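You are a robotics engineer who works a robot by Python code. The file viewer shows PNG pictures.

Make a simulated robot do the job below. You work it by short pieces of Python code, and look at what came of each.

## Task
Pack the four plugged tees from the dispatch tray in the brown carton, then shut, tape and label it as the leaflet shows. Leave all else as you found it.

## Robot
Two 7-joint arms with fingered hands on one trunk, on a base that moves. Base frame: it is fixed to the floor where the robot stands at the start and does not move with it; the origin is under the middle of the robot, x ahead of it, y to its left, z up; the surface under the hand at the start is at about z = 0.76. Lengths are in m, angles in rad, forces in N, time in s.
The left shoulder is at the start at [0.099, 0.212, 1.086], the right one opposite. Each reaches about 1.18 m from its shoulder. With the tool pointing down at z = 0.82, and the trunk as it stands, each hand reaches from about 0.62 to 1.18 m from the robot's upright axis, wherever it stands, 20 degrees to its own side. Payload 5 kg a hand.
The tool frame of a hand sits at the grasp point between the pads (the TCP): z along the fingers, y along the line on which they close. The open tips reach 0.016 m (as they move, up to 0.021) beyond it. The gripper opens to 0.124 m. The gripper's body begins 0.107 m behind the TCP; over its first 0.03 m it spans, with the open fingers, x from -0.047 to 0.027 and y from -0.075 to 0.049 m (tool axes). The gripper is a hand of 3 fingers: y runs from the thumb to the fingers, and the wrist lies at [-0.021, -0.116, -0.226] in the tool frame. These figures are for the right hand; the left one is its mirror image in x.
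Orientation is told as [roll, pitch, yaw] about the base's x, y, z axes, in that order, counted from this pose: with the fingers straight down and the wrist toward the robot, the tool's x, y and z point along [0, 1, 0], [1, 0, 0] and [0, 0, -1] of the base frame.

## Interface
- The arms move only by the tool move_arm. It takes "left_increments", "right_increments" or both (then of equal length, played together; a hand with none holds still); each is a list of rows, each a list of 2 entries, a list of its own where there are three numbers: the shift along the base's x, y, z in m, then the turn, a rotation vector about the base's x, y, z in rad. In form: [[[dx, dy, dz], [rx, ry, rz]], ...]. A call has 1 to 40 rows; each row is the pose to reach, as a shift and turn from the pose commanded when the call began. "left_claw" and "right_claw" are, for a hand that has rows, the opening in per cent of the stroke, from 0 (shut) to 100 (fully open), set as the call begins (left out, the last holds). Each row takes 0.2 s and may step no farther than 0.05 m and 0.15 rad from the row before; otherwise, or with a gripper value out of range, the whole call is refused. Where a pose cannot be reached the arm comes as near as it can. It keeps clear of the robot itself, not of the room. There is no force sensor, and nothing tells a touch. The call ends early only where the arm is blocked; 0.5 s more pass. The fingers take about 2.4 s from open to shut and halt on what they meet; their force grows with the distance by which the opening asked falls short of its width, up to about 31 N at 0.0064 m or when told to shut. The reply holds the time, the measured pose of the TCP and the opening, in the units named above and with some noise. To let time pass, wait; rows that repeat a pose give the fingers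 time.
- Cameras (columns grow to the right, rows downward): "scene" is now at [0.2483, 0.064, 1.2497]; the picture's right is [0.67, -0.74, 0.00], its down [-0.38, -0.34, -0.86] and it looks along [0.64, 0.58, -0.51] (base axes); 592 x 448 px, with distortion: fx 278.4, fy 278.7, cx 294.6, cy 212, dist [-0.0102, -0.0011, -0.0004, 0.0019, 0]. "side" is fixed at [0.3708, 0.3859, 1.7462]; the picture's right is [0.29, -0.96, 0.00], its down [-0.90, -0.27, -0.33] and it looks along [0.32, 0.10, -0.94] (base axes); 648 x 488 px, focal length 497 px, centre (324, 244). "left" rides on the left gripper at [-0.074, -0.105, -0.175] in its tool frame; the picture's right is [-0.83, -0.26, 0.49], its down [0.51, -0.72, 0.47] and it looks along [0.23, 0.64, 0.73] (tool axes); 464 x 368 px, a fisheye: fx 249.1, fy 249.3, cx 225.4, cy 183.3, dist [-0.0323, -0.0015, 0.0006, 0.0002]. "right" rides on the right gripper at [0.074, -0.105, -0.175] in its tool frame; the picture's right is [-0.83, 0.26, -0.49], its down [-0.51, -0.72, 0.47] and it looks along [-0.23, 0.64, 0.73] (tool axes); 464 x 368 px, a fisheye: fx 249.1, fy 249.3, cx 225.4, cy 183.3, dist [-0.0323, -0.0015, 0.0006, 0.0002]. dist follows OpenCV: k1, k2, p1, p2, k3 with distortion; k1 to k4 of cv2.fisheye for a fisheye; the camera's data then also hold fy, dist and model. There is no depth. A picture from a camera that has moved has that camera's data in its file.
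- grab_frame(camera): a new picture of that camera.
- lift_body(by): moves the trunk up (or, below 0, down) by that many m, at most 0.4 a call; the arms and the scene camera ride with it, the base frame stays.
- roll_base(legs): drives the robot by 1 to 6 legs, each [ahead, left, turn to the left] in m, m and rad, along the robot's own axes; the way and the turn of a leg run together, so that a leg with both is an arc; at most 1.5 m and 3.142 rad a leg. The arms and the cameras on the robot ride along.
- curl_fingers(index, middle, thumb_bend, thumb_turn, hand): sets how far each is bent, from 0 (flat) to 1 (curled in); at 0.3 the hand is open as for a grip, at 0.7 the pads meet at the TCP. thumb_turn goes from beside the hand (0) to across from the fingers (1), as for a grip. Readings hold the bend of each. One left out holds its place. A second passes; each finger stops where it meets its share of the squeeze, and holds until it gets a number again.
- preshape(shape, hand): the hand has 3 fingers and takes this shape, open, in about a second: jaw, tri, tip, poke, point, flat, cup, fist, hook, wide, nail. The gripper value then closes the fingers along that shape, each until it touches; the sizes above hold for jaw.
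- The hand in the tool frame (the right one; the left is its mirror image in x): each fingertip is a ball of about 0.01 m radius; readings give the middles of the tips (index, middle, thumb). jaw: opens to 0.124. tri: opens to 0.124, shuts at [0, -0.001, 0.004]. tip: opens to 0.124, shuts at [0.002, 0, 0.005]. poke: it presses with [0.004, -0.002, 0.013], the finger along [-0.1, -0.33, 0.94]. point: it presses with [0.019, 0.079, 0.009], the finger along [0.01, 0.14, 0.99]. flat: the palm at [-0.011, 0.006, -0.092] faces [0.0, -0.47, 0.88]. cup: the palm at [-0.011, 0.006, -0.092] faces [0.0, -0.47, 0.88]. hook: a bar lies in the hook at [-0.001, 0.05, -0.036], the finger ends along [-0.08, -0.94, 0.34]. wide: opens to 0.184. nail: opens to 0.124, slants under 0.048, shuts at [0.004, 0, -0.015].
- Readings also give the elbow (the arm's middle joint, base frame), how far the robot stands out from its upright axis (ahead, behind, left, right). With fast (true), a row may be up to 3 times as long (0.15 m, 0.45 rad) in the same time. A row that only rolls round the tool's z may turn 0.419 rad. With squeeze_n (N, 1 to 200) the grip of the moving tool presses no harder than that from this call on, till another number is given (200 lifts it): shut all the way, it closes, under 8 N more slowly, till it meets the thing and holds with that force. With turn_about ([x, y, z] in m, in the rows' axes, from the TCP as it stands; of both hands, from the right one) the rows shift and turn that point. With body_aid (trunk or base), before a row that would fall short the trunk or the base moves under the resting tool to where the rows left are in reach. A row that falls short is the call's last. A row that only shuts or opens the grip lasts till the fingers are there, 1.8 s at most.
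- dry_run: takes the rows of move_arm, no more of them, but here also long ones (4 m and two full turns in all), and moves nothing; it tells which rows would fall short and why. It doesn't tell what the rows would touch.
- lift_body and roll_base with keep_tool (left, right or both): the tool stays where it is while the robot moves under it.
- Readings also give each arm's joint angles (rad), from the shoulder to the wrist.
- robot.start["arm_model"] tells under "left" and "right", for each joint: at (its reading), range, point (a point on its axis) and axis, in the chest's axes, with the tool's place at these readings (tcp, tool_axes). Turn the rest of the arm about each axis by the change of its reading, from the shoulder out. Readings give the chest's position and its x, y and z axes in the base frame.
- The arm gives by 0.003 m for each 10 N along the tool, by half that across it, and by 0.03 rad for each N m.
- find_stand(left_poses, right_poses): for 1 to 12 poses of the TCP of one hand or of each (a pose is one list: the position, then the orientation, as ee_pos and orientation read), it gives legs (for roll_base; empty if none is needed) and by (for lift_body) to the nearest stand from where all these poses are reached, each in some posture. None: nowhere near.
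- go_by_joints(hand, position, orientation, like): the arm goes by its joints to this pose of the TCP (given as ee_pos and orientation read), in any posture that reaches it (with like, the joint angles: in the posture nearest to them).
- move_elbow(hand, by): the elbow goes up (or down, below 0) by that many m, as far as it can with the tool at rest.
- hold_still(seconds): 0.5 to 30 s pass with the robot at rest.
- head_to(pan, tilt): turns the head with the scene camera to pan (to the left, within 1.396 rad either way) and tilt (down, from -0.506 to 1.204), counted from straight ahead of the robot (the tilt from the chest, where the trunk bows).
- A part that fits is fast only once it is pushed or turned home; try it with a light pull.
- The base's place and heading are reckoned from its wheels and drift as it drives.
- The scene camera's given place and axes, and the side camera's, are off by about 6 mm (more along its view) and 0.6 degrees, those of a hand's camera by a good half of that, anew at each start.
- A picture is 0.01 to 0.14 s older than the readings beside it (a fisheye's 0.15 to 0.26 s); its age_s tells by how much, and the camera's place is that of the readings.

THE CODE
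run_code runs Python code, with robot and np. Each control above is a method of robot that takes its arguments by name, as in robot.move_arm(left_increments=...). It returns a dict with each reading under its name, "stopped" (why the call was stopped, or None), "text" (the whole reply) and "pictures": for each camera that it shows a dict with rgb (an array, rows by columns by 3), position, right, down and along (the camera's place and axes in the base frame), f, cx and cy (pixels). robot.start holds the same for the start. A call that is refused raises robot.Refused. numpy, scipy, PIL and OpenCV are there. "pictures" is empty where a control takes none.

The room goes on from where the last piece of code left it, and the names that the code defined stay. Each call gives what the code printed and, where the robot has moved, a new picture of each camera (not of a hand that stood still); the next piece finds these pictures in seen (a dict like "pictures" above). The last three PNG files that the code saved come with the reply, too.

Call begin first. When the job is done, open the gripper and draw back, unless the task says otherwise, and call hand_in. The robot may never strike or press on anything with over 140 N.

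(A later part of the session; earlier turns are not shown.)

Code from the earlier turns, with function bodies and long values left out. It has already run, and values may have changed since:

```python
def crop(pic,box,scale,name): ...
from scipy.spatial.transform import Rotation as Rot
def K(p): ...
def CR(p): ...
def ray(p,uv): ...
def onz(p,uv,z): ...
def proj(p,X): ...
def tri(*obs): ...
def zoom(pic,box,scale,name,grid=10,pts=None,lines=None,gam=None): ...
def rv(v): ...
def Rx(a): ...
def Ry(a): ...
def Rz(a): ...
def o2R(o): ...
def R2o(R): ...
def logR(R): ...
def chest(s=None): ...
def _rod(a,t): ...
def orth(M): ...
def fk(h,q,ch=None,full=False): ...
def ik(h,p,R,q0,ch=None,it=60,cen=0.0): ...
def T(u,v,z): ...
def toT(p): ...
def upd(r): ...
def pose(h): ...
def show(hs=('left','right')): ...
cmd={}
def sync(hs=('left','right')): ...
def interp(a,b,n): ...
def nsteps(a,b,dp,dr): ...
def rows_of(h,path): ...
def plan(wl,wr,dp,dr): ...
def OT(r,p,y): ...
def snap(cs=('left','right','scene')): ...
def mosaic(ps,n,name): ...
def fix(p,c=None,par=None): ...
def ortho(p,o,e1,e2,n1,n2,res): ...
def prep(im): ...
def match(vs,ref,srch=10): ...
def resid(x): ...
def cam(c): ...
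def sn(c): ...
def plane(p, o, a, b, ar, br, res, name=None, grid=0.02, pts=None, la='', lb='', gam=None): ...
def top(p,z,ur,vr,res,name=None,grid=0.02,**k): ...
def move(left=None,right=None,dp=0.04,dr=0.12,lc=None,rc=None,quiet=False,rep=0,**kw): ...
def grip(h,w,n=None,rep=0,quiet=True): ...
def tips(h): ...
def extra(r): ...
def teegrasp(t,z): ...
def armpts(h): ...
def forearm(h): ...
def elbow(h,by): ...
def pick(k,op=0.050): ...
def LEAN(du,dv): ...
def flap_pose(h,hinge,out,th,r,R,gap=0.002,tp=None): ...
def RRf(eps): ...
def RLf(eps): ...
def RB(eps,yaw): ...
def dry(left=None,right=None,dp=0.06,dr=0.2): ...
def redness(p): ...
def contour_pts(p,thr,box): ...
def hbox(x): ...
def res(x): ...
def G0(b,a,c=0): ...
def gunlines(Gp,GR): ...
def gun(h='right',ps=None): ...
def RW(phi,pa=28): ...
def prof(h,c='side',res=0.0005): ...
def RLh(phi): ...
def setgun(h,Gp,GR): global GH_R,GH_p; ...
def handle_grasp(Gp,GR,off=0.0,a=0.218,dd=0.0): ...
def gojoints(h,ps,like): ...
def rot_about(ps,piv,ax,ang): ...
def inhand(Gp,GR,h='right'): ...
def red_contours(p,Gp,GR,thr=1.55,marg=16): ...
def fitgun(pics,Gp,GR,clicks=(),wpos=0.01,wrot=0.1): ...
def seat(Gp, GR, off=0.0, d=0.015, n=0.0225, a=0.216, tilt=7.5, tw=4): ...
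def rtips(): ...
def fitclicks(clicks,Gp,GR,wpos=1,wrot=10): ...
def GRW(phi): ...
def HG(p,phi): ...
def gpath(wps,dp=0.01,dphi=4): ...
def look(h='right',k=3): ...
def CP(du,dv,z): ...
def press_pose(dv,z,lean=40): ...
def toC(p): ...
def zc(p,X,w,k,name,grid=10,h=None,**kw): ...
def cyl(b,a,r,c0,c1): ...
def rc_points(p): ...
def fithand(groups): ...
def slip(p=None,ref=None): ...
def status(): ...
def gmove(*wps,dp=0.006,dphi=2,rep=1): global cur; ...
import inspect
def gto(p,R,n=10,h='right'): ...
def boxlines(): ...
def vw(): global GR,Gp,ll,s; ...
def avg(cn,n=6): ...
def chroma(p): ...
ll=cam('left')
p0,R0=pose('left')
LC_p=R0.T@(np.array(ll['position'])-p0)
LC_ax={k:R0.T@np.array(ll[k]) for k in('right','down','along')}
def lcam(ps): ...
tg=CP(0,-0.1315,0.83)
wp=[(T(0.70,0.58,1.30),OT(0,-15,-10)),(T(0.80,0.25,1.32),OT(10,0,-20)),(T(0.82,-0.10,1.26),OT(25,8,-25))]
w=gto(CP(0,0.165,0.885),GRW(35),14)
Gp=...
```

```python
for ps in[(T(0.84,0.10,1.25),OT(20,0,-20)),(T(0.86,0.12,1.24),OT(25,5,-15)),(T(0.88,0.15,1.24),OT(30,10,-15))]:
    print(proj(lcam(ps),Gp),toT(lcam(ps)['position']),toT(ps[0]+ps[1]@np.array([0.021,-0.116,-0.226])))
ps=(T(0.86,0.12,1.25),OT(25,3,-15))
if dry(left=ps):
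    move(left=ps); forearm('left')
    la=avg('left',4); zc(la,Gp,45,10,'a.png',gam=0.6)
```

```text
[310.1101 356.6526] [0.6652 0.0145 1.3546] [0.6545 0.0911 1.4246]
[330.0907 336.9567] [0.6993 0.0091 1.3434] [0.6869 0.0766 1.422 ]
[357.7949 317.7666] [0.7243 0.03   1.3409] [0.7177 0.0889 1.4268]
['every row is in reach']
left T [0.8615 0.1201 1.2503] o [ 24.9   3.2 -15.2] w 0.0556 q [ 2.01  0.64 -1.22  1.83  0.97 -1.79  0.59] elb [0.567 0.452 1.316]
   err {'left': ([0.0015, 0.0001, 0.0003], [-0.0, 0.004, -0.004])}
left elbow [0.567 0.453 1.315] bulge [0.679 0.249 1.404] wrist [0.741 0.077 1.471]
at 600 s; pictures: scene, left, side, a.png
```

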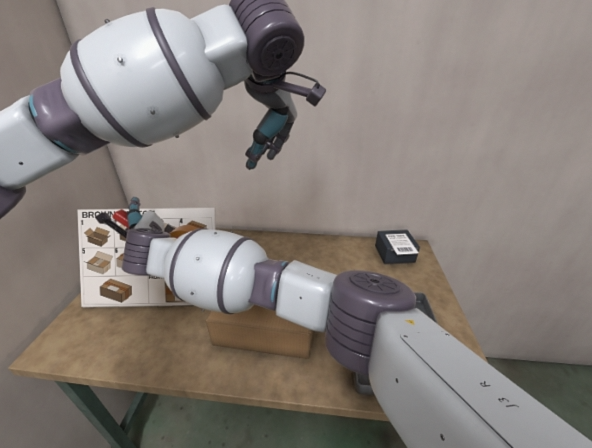

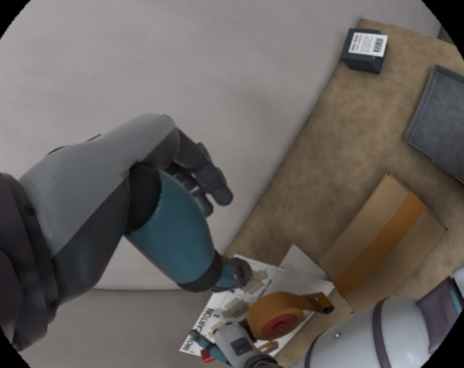

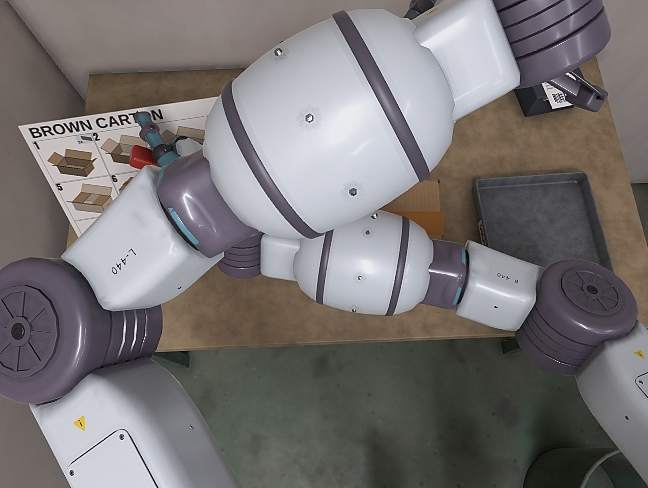

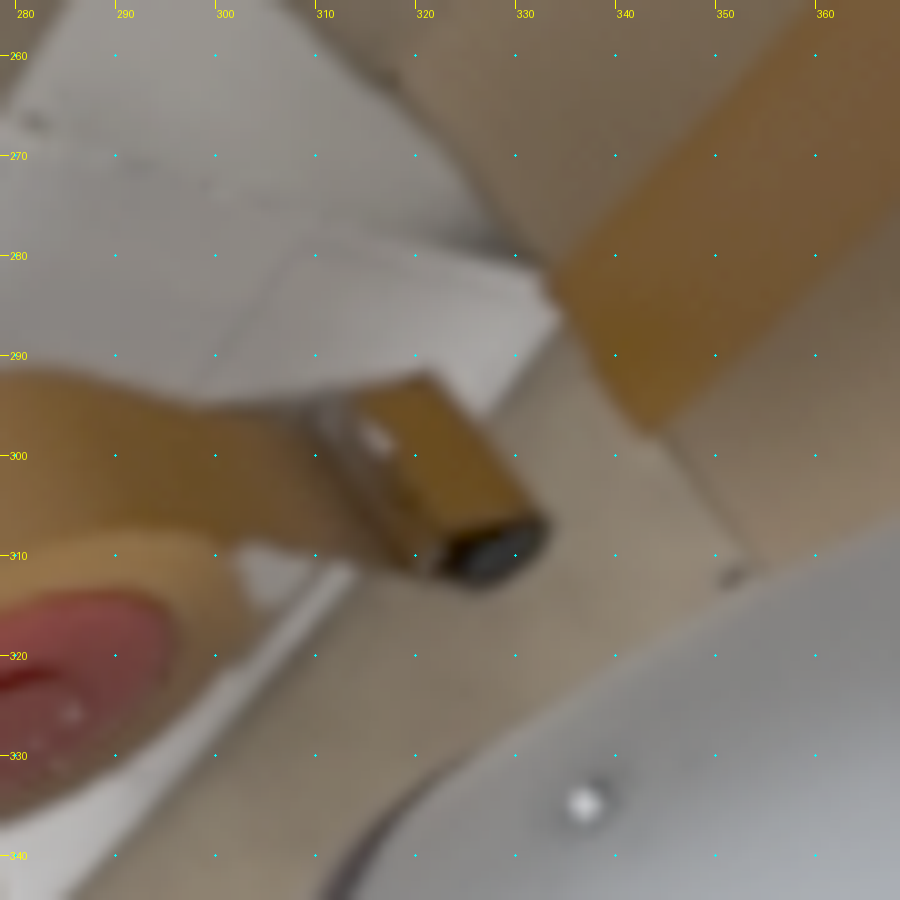

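```python
print(toT(np.array(cam('right')['position'])))
Lw=(T(0.58,0.60,0.94),OT(0,-15,-15))
print(proj(lcam(Lw),CP(0,0.133,0.83)),toT(lcam(Lw)['position']),toT(Lw[0]+Lw[1]@np.array([0.021,-0.116,-0.226])))
wp=[(T(0.80,0.30,1.32),OT(10,0,-20)),(T(0.66,0.60,1.30),OT(0,-15,-10)),(T(0.58,0.60,1.15),OT(0,-15,-15)),Lw]
if dry(left=wp):
    move(left=wp); forearm('left')
    la=avg('left',4); zc(la,CP(0,0.133,0.83),45,10,'a.png',gam=0.6)
```

```text
[0.7414 0.4242 1.1549]
[378.8555 122.1284] [0.3926 0.5509 1.0463] [0.371  0.648  1.0779]
['every row is in reach']
left T [0.5787 0.6026 0.9428] o [  0.3 -14.9 -15.1] w 0.0556 q [ 1.83  1.98 -1.83  2.    1.96 -0.34 -0.62] elb [0.008 0.653 1.297]
   err {'left': ([-0.0013, 0.0026, 0.0028], [0.006, 0.0, -0.0])}
left elbow [0.009 0.652 1.298] bulge [0.238 0.676 1.204] wrist [0.419 0.667 1.132]
at 606 s; pictures: scene, left, side, a.png
```

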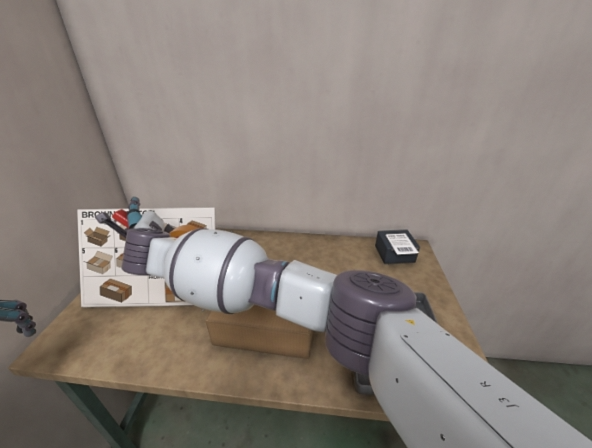

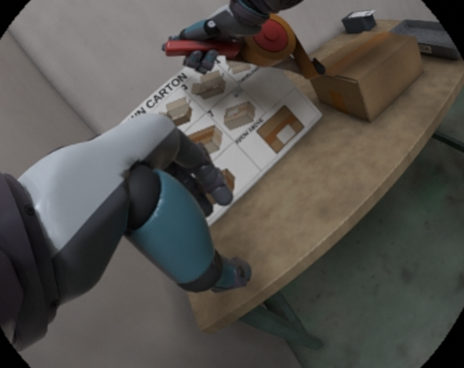

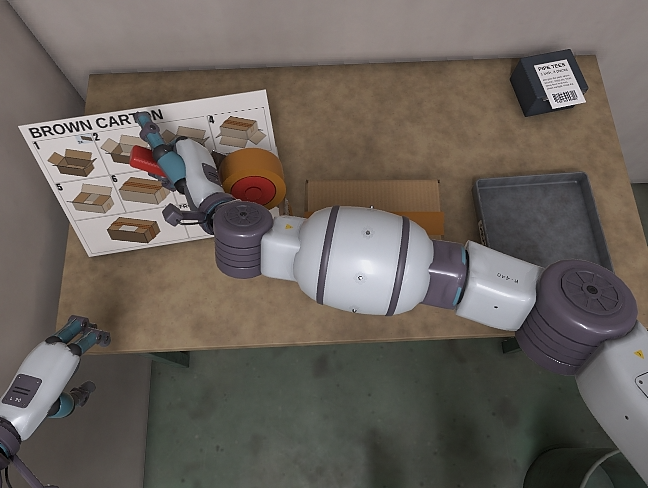

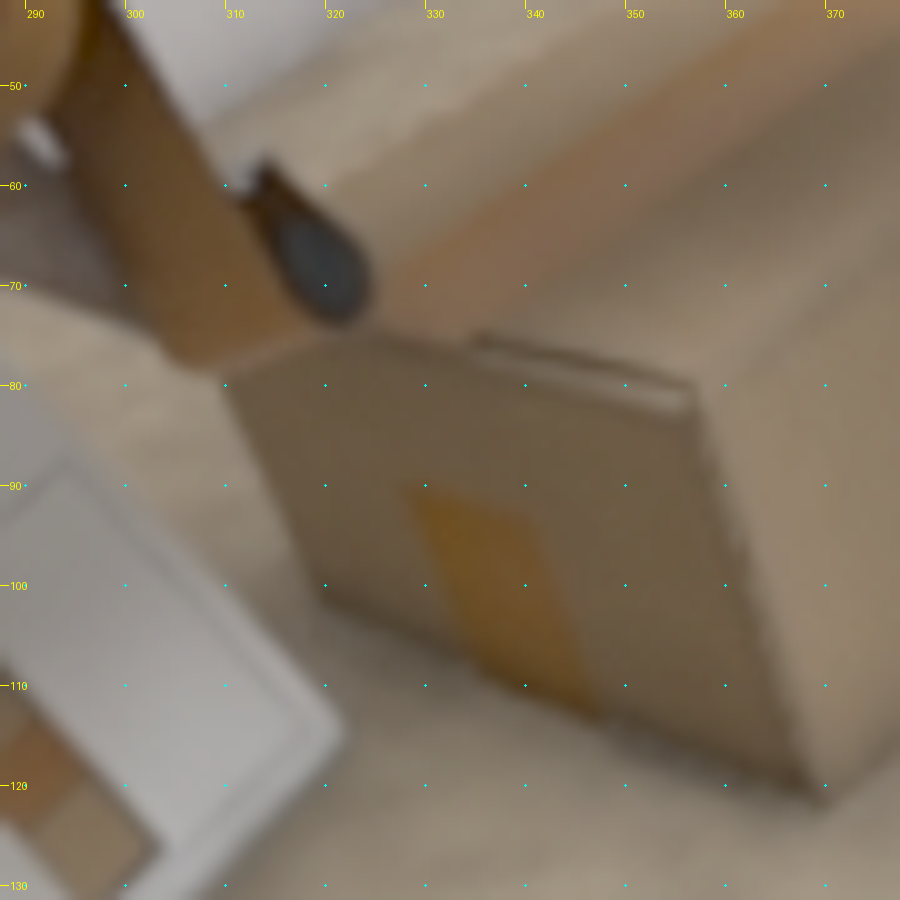

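```python
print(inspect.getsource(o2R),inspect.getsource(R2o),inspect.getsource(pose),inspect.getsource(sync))
import types,dis
used=set()
def gl(co):
    for i in dis.get_instructions(co):
        if i.opname in('LOAD_GLOBAL',): used.add(i.argval)
    for k in co.co_consts:
        if isinstance(k,types.CodeType): gl(k)
for k,v in list(globals().items()):
    if isinstance(v,types.FunctionType) and v.__globals__ is globals(): gl(v.__code__)
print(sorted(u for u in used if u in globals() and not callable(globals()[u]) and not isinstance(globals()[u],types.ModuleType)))
print(R0)
```

```text
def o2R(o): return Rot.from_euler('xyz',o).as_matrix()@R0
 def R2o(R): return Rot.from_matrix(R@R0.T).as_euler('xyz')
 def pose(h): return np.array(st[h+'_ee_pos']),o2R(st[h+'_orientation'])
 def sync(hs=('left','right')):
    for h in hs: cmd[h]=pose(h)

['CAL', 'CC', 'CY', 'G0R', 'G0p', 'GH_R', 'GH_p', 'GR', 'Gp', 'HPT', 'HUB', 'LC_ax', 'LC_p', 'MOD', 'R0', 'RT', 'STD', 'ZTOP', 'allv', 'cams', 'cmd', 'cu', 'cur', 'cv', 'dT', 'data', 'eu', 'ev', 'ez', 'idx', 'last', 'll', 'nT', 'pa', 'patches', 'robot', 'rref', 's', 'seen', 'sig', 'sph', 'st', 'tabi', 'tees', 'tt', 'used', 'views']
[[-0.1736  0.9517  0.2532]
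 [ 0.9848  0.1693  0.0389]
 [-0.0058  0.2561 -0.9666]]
at 606 s; pictures: none, as the robot has not moved
```

```python
R0=np.array([[0,1,0],[1,0,0],[0,0,-1.]])
_R0=R0.copy()
def o2R(o,_r=_R0): return Rot.from_euler('xyz',o).as_matrix()@_r
def R2o(R,_r=_R0): return Rot.from_matrix(R@_r.T).as_euler('xyz')
sync()
ll=cam('left'); pa_,Ra_=pose('left')
LC_p=Ra_.T@(np.array(ll['position'])-pa_); LC_ax={k:Ra_.T@np.array(ll[k]) for k in('right','down','along')}
print(LC_p,LC_ax)
Gp,GR=gun(); print(toC(Gp),toT(GR[:,1]),toT(GR[:,2]))
s=cam('side')
zoom(s,(120,100,330,270),5,'a.png',10,gam=0.7,lines=gunlines(Gp,GR))
zoom(ll,(150,0,380,130),5,'b.png',10,gam=0.7,lines=gunlines(Gp,GR)+boxlines())
```

```text
[-0.0718 -0.1057 -0.1788] {'right': array([-0.8341, -0.2609,  0.486 ]), 'down': array([ 0.5012, -0.7264,  0.4703]), 'along': array([0.2303, 0.6358, 0.7365])}
[-0.0013  0.1638  0.8892] [0.0985 0.807  0.5823] [-0.9564 -0.0849  0.2793]
at 606 s; pictures: a.png, b.png
```

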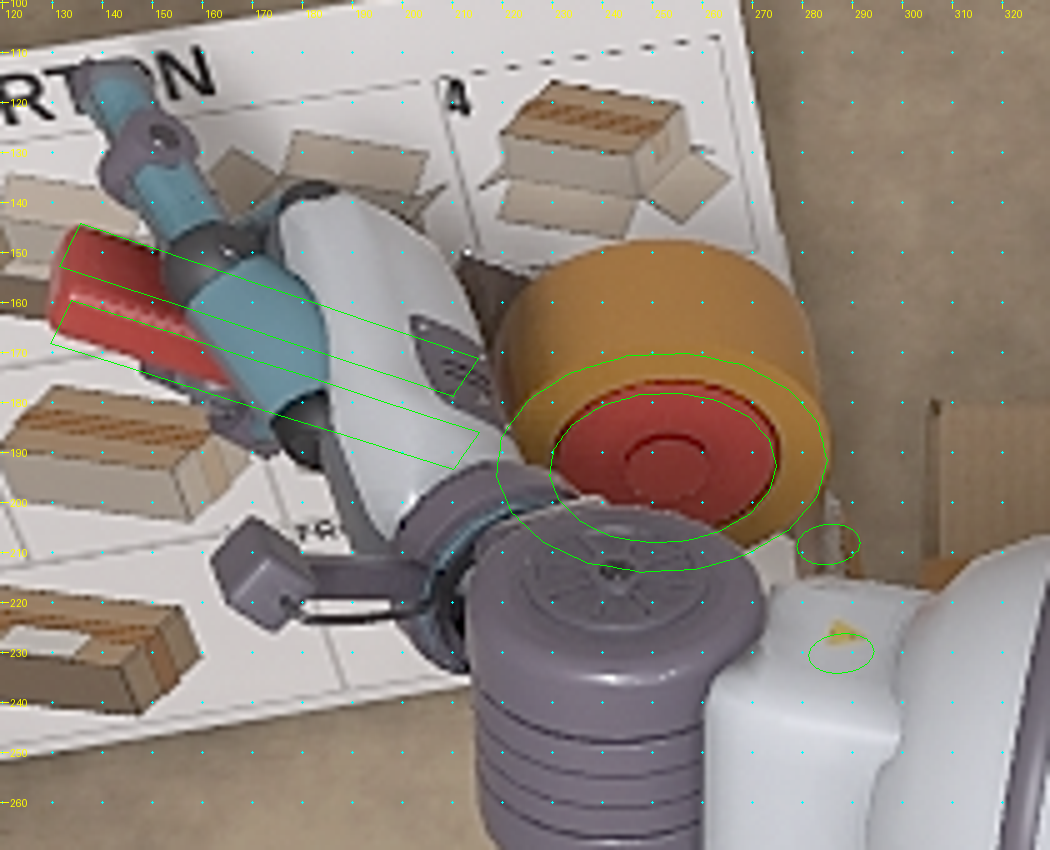

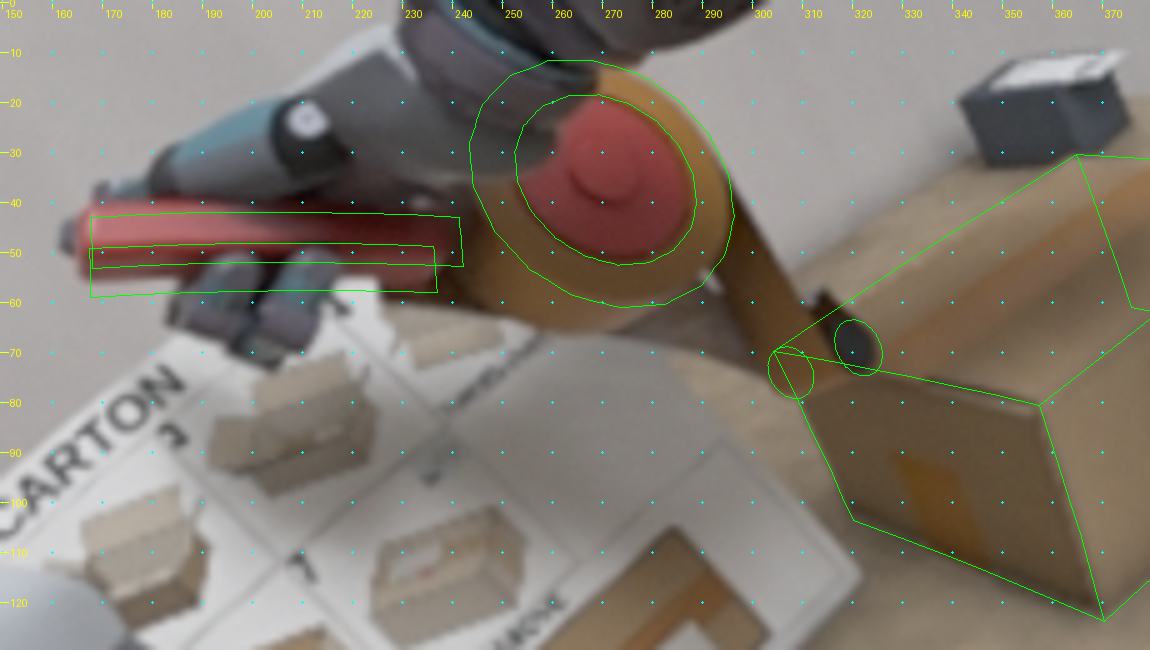

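```python
w=gto(CP(0,0.165,0.875),GRW(31),12)
if dry(right=w):
    move(right=w,rep=1); cur=[CP(0,0.165,0.875),31]; status(); forearm('right')
    s=cam('side'); c=cam('scene'); ll=cam('left'); Gp,GR=gun()
    zoom(s,(120,120,330,270),5,'a.png',10,gam=0.7,lines=gunlines(Gp,GR))
    zoom(ll,(150,0,380,130),5,'b.png',10,gam=0.7,lines=gunlines(Gp,GR))
```

```text
['every row is in reach']
right T [0.8722 0.5251 0.982 ] o [ 58.2 -19.8 -18.3] w 0.0004 q [ 1.52 -0.32 -1.58  1.05 -0.26 -0.93  2.5 ] elb [ 0.559 -0.046  1.092]
   err {'right': ([-0.0015, -0.0013, 0.0018], [-0.003, -0.008, -0.005])}
roller(rigid) [-0.0018  0.1635  0.8772] rot err [-0.003 -0.008 -0.005] pos err [-0.0015 -0.0013  0.0018] slip [[0.5, 0.5], [0.25, -0.75]]
right elbow [ 0.56  -0.046  1.093] bulge [0.637 0.188 1.055] wrist [0.673 0.379 1.037]
at 609 s; pictures: scene, right, side, a.png, b.png
```

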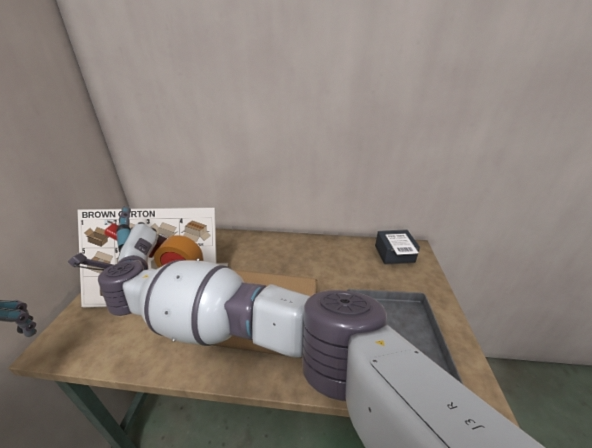

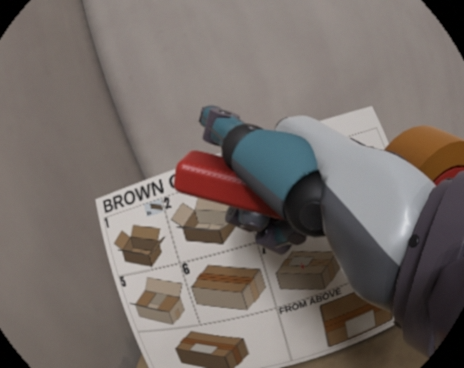

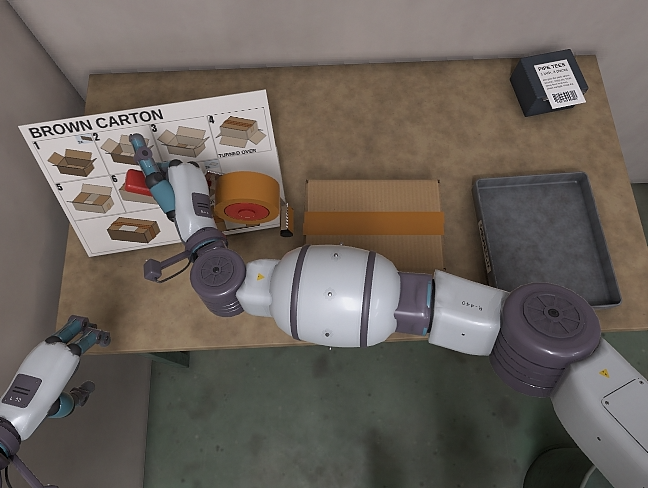

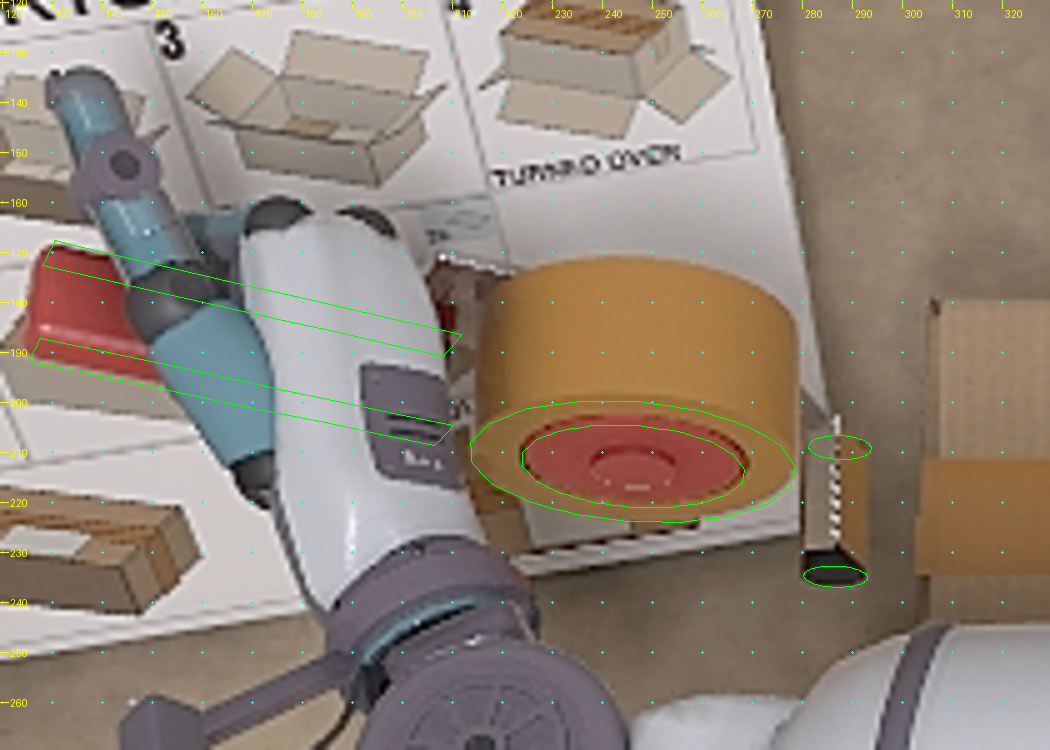

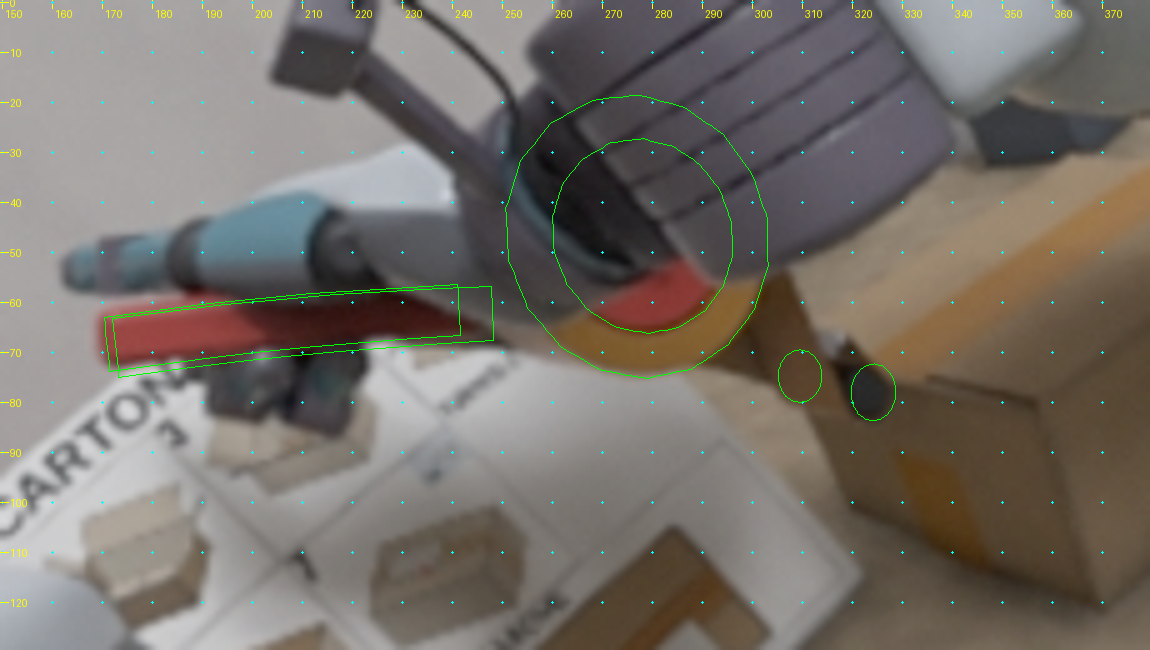

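```python
def snap():
    s=avg('side',2); l=avg('left',2)
    return zoom(s,(270,195,330,255),8,None,10,gam=0.7),zoom(l,(305,60,365,120),8,None,10,gam=0.6)
A=[];B=[]
gmove(((0,0.152,0.848),31),dp=0.006,rep=1); status()
for dv in(0.144,0.141,0.138,0.135):
    gmove(((0,dv,0.848),31),dp=0.002,rep=2); status(); a,b=snap(); A.append(a); B.append(b)
mosaic(A+B,4,'a.png'); rtips()
```

```text
roller(rigid) [-0.0027  0.1498  0.8497] rot err [-0.001 -0.005 -0.004] pos err [-0.0024 -0.0021  0.0016] slip [[0.5, 0.25], [0.25, -0.5]]
roller(rigid) [-0.0017  0.1439  0.8467] rot err [ 0.003 -0.005 -0.002] pos err [-0.0018 -0.0003 -0.0005] slip [[0.75, 1.0], [0.25, -1.0]]
roller(rigid) [-0.0017  0.1422  0.8472] rot err [ 0.004 -0.006 -0.006] pos err [-0.0008  0.0006  0.0005] slip [[1.25, 3.25], [0.25, -2.0]]
roller(rigid) [-0.0011  0.1396  0.8475] rot err [ 0.007 -0.008 -0.006] pos err [-0.0004  0.0007  0.0014] slip [[1.25, 3.5], [0.25, -2.75]]
roller(rigid) [-0.0009  0.1388  0.8454] rot err [ 0.01  -0.006 -0.006] pos err [0.0002 0.0025 0.0001] slip [[-10.25, -7.5], [0.75, -4.0]]
  R tips [(0.0098, -0.0023, 0.035), (-0.0148, -0.0104, 0.0276), (0.0618, 0.0665, 0.0104)]
at 614 s; pictures: scene, right, side, a.png
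```

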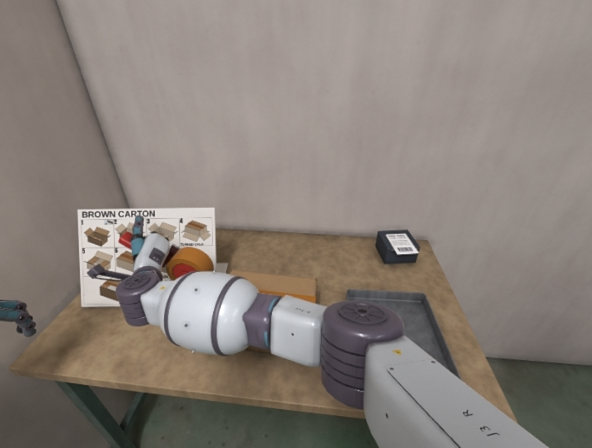

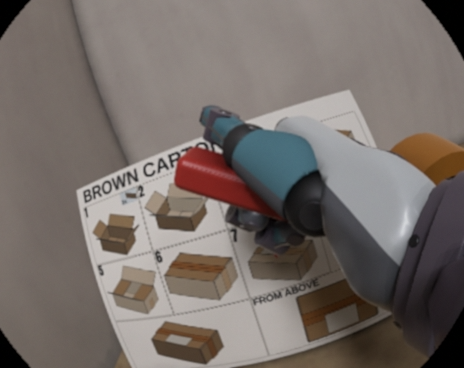

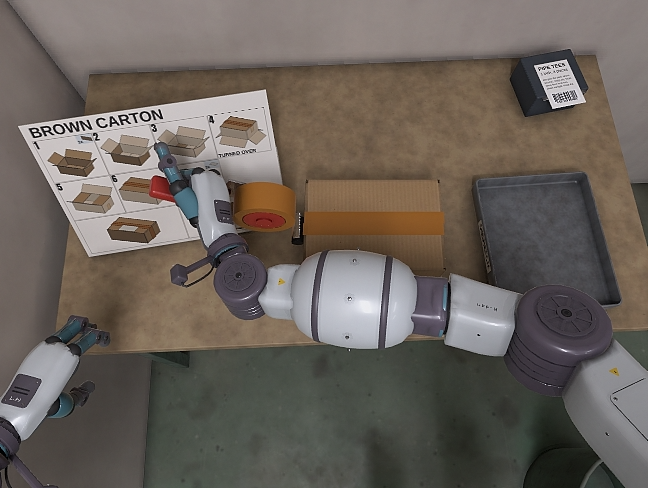

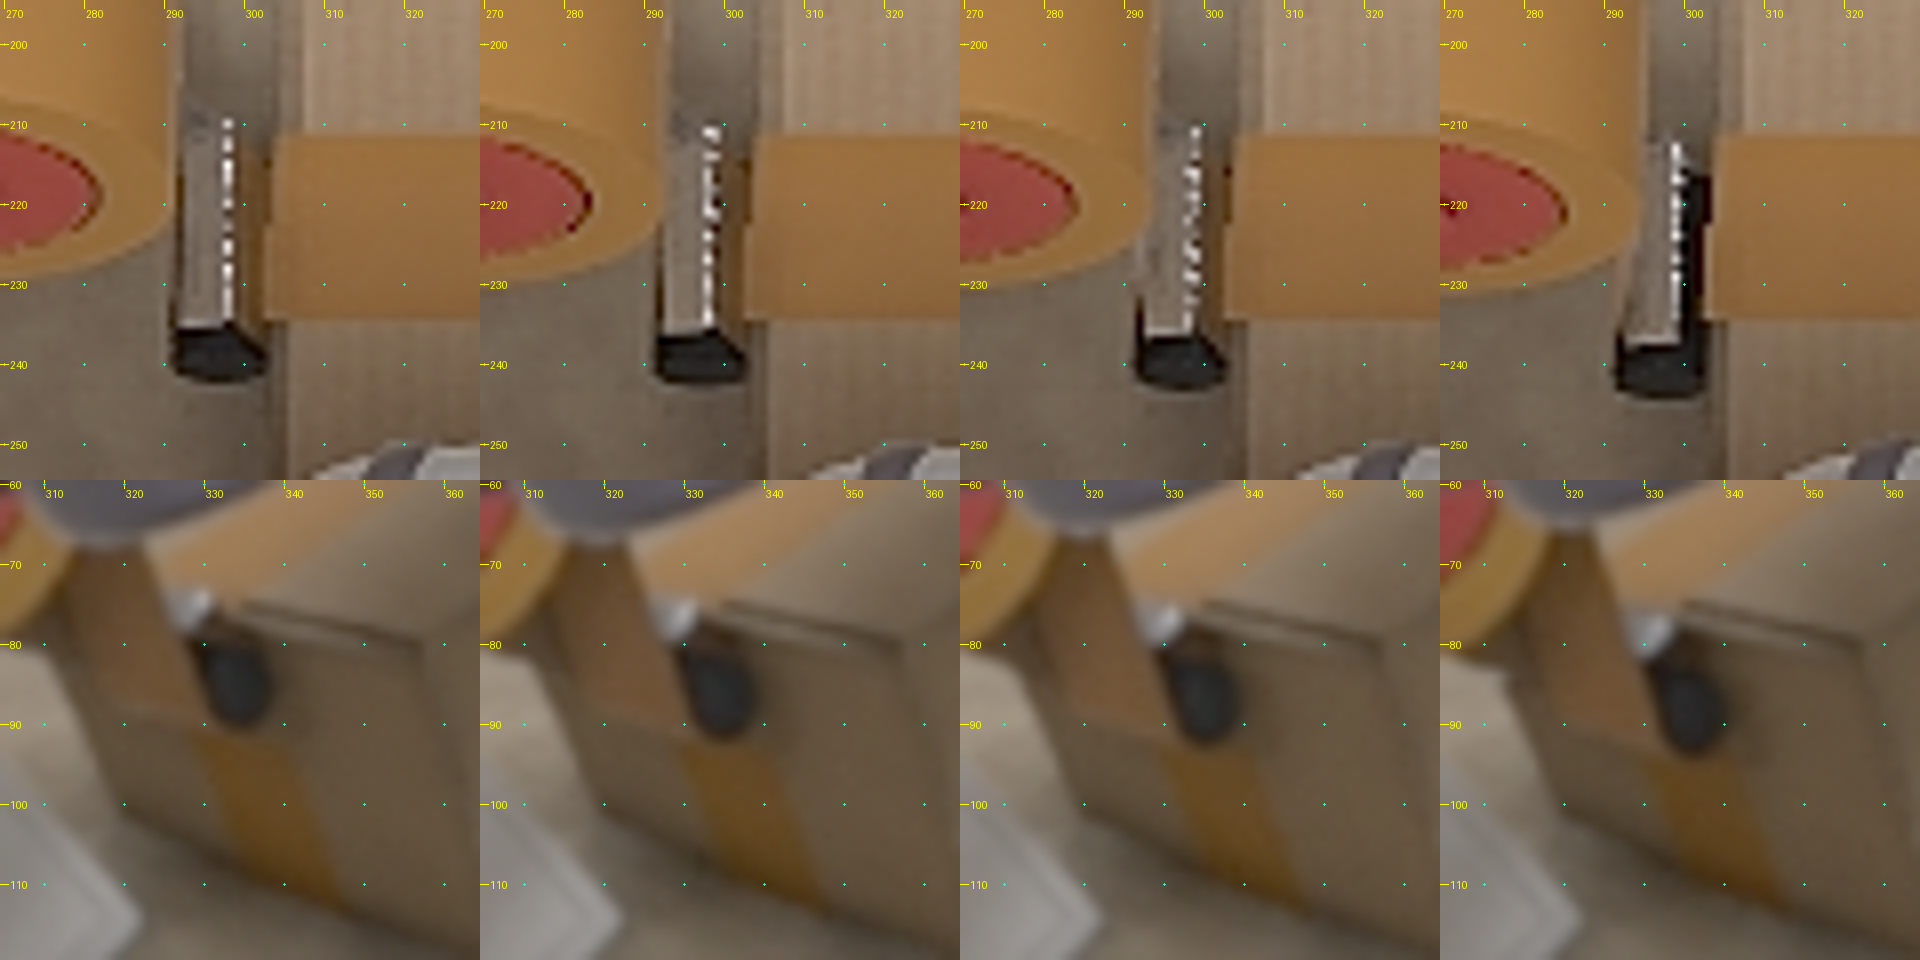

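```python
A=[];B=[]
for p in[(0,0.133,0.848),(0,0.133,0.856),(0,0.133,0.863)]:
    gmove((p,31),dp=0.002,rep=2); status(); a,b=snap(); A.append(a); B.append(b)
mosaic(A+B,3,'a.png'); rtips()
```

```text
roller(rigid) [-0.0013  0.1356  0.8469] rot err [ 0.012 -0.007 -0.009] pos err [0.0002 0.001  0.002 ] slip [[-9.0, -6.0], [0.75, -4.75]]
roller(rigid) [-0.0015  0.135   0.8538] rot err [ 0.015 -0.005 -0.004] pos err [-0.0009  0.0004  0.0014] slip [[-8.5, -5.5], [1.0, -4.75]]
roller(rigid) [-0.0015  0.1354  0.8605] rot err [ 0.012 -0.004 -0.005] pos err [-0.0006  0.001   0.0005] slip [[-8.25, -5.5], [1.0, -4.75]]
  R tips [(0.0098, -0.0023, 0.035), (-0.0148, -0.0104, 0.0276), (0.0618, 0.0665, 0.0104)]
at 618 s; pictures: scene, right, side, a.png
```

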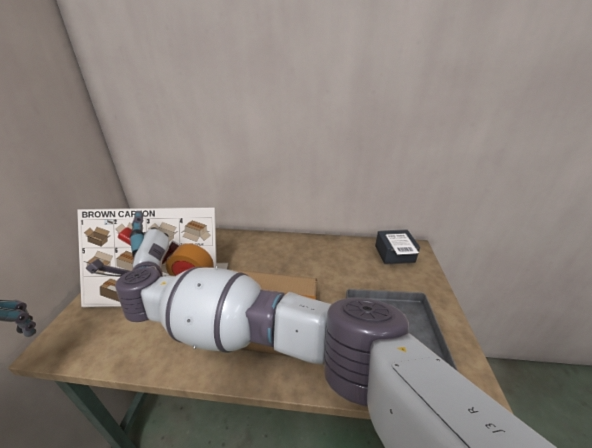

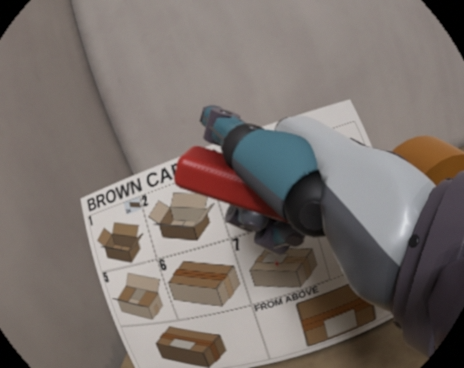

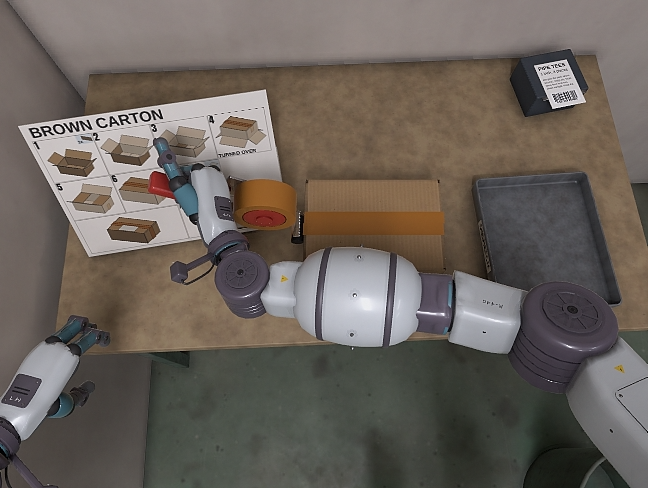

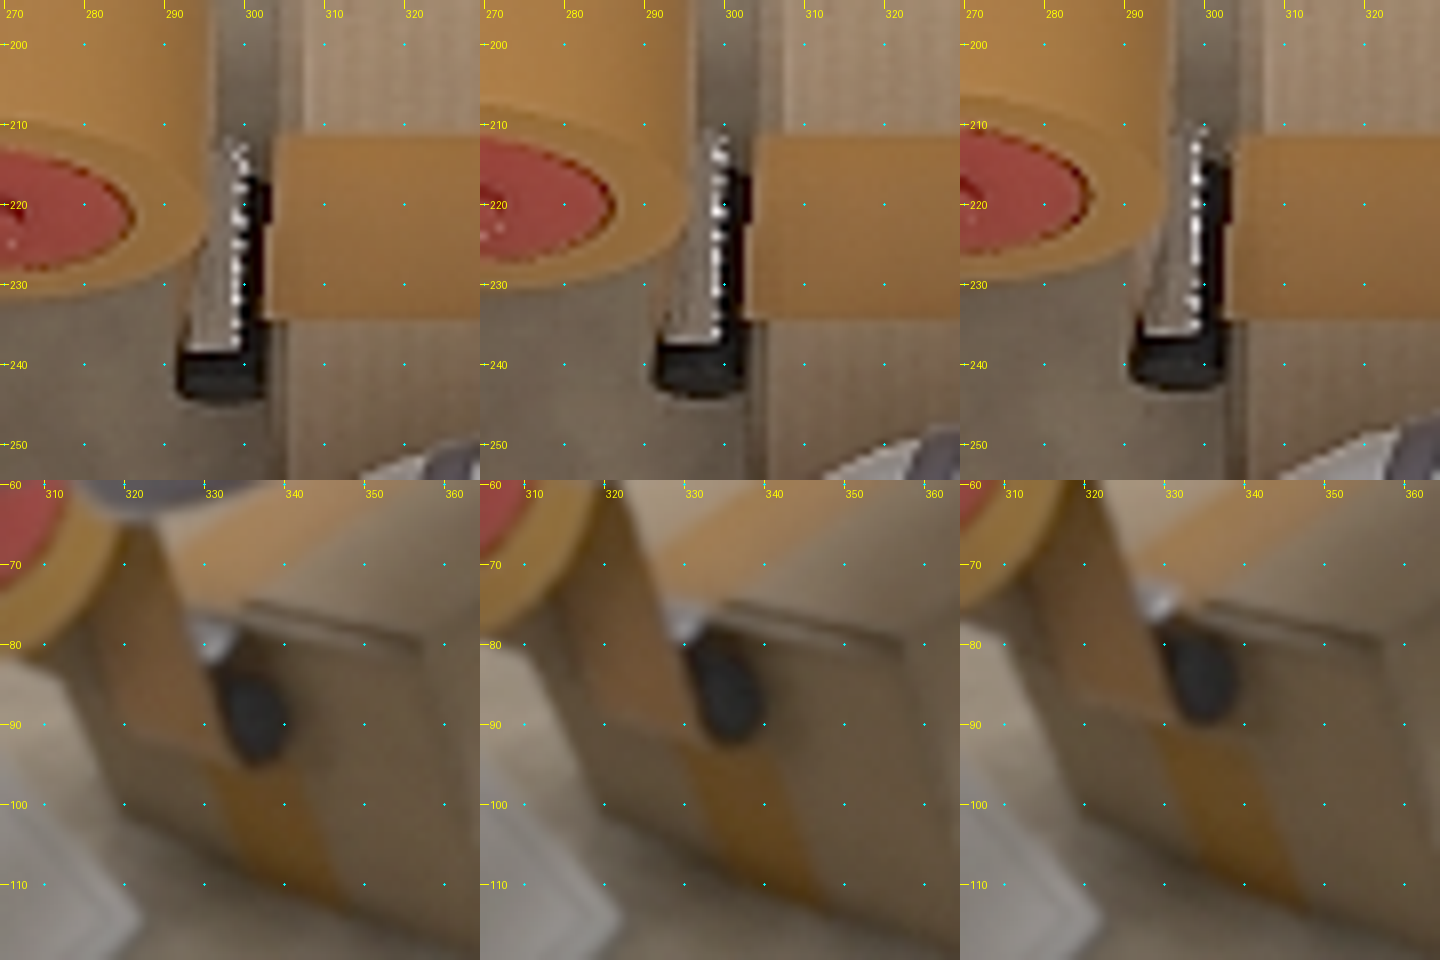

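```python
A=[];B=[]
for p in[(0,0.133,0.873),(0,0.133,0.855),(0,0.133,0.838),(0,0.133,0.821)]:
    gmove((p,31),dp=0.002,rep=1); status(); a,b=snap(); A.append(a); B.append(b)
mosaic(A+B,4,'a.png'); rtips(); forearm('right')
zoom(cam('left'),(150,0,400,160),4.5,'b.png',20,gam=0.7)
```

```text
roller(rigid) [-0.0012  0.1345  0.8701] rot err [ 0.015 -0.005 -0.003] pos err [-0.0009 -0.0001  0.0007] slip [[-8.0, -5.25], [1.0, -5.0]]
roller(rigid) [-0.0014  0.1348  0.8535] rot err [ 0.011 -0.004 -0.004] pos err [-0.0007  0.0005  0.0012] slip [[-7.75, -5.0], [1.25, -4.75]]
roller(rigid) [-0.0008  0.136   0.8355] rot err [ 0.012 -0.005 -0.006] pos err [0.0002 0.0015 0.0004] slip [[-8.0, -5.5], [1.25, -4.75]]
roller(rigid) [-0.001   0.1351  0.8186] rot err [ 0.011 -0.005 -0.003] pos err [-0.0005  0.0009  0.0003] slip [[-7.75, -5.5], [1.0, -4.75]]
  R tips [(0.0098, -0.0023, 0.035), (-0.0148, -0.0104, 0.0276), (0.0618, 0.0665, 0.0104)]
right elbow [ 0.551 -0.074  1.056] bulge [0.632 0.156 1.006] wrist [0.672 0.346 0.981]
at 627 s; pictures: scene, right, side, a.png, b.png
```

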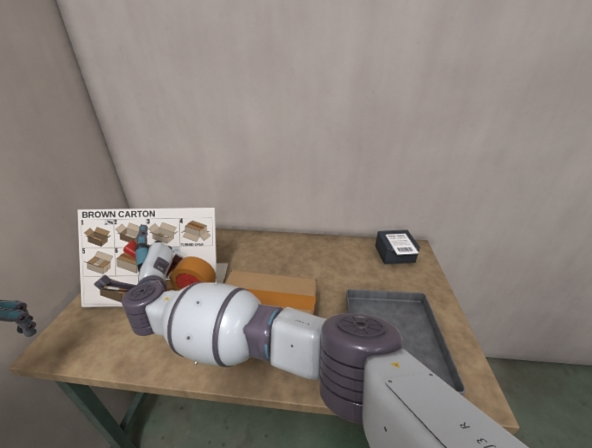

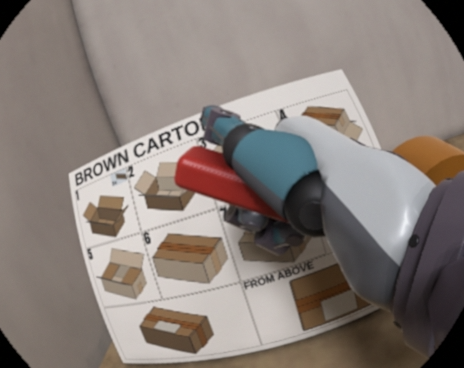

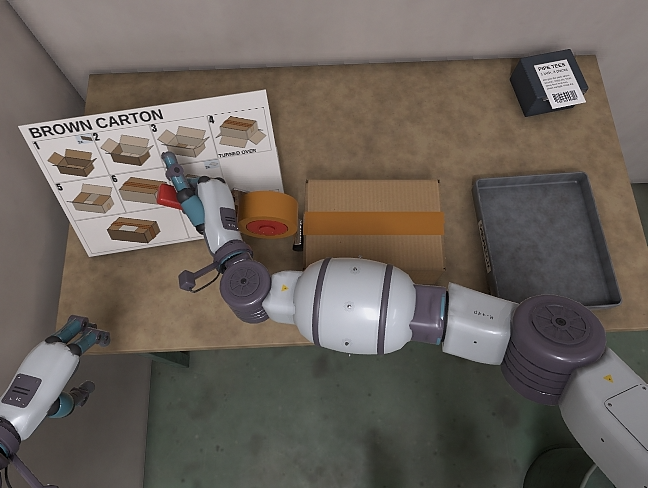

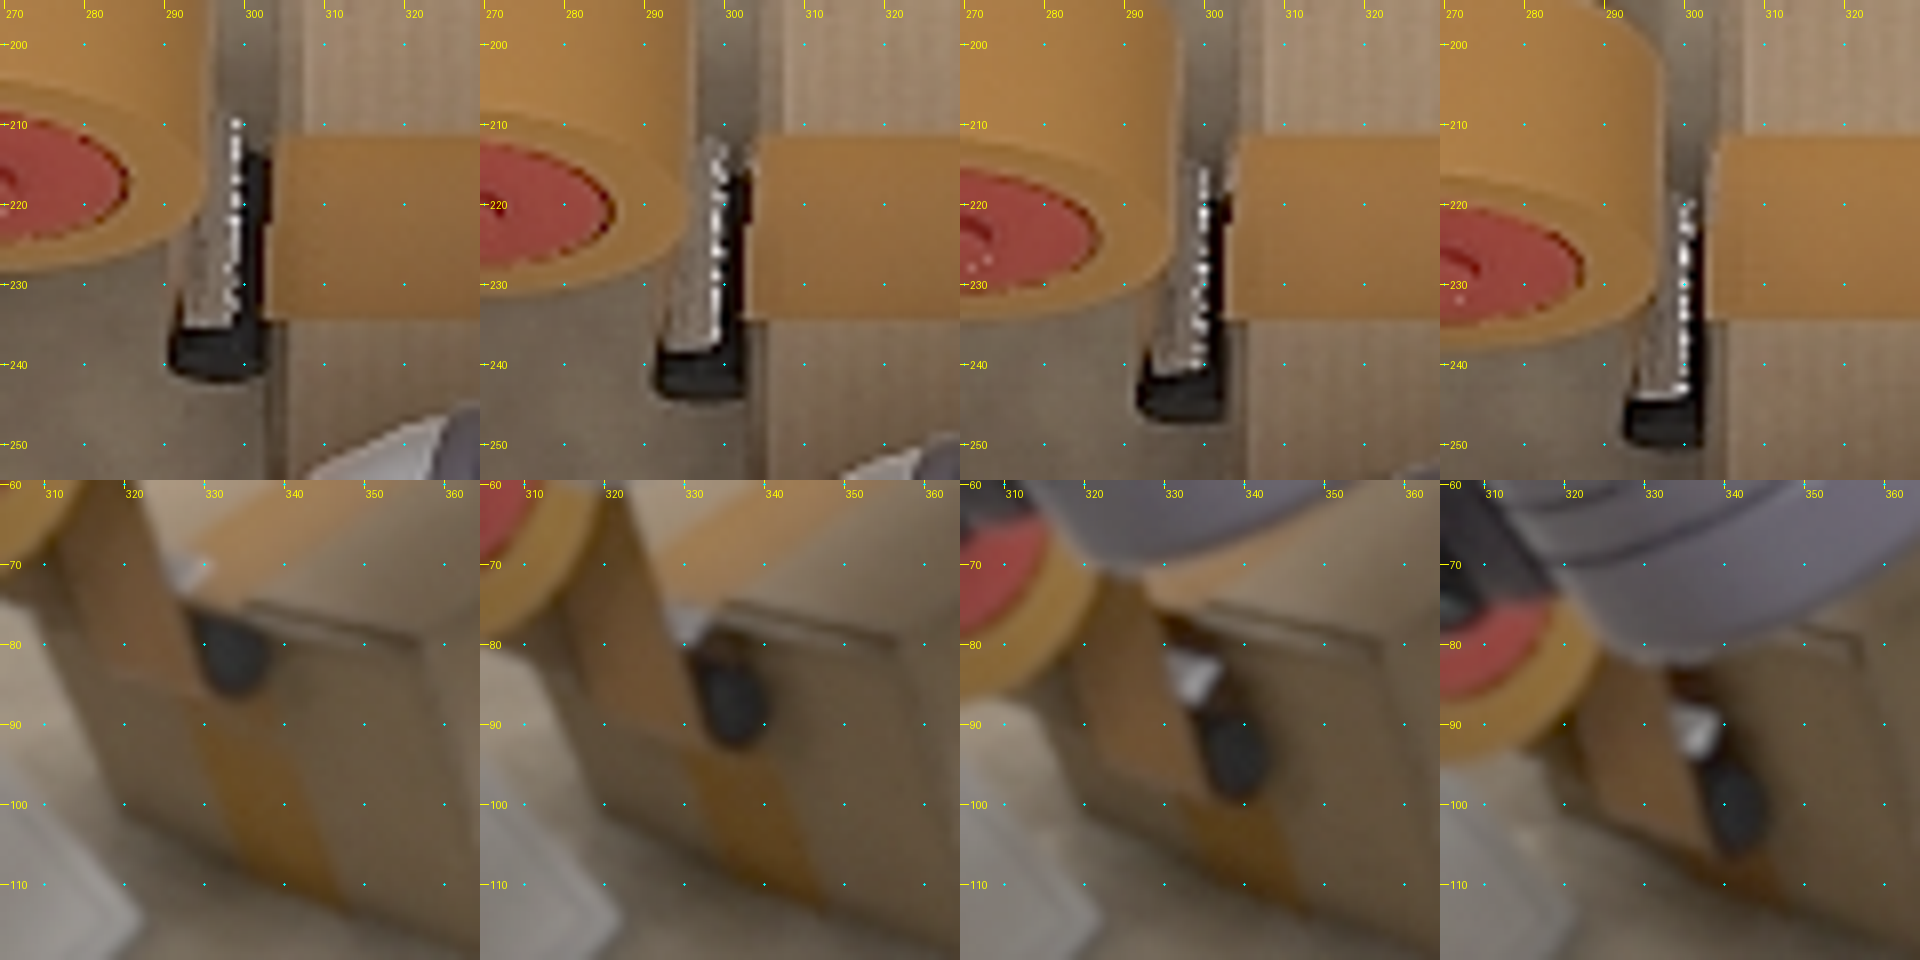

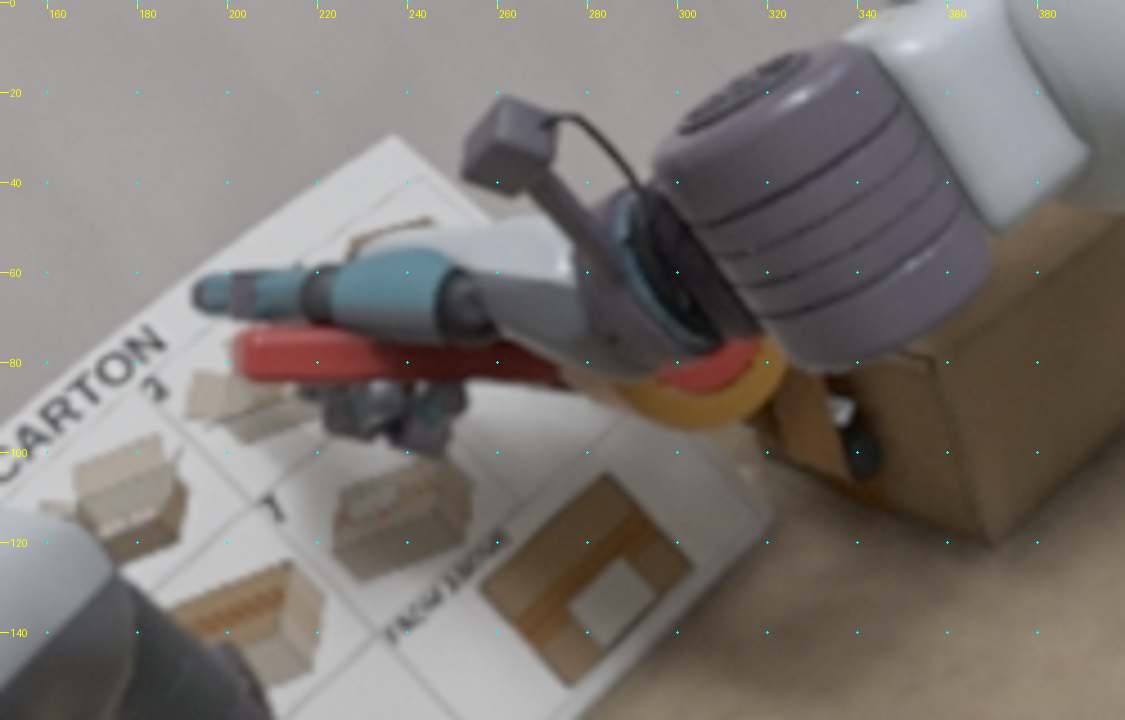

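```python
A=[];B=[]
for p,f in[((0,0.134,0.820),42),((0,0.136,0.818),50),((0,0.137,0.817),54)]:
    gmove((p,f),dp=0.002,dphi=1.5,rep=1); status(); a,b=snap(); A.append(a); B.append(b)
gmove(((0,0.152,0.817),52),dp=0.003,rep=1); status(); a,b=snap(); A.append(a); B.append(b)
mosaic(A+B,4,'a.png')
gmove(((0,0.160,0.83),40),((0,0.175,0.89),33),dp=0.01,dphi=3,rep=1); status(); rtips()
mosaic(list(snap()),2,'b.png')
```

```text
roller(rigid) [-0.0003  0.1354  0.8191] rot err [ 0.007 -0.009 -0.006] pos err [-0.0002  0.0002  0.0009] slip [[-8.5, -6.25], [1.0, -4.25]]
roller(rigid) [-0.0005  0.1376  0.8179] rot err [ 0.006 -0.005 -0.007] pos err [-0.      0.0004  0.0012] slip [[-9.0, -6.75], [1.0, -4.0]]
roller(rigid) [-0.0001  0.1397  0.8158] rot err [ 0.01  -0.003 -0.005] pos err [0.0003 0.0007 0.0006] slip [[-8.75, -6.5], [1.0, -4.25]]
roller(rigid) [0.0005 0.1495 0.8189] rot err [-0.002 -0.004 -0.001] pos err [-0.0001 -0.0022  0.0017] slip [[2.0, 4.0], [1.25, -1.75]]
roller(rigid) [-0.0025  0.1738  0.8914] rot err [-0.001 -0.006 -0.001] pos err [-0.003  -0.001   0.0015] slip [[1.5, 3.0], [1.0, -2.5]]
  R tips [(0.0099, -0.0033, 0.0355), (-0.015, -0.0114, 0.0274), (0.0618, 0.0665, 0.0104)]
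at 637 s; pictures: scene, right, side, a.png, b.png
```

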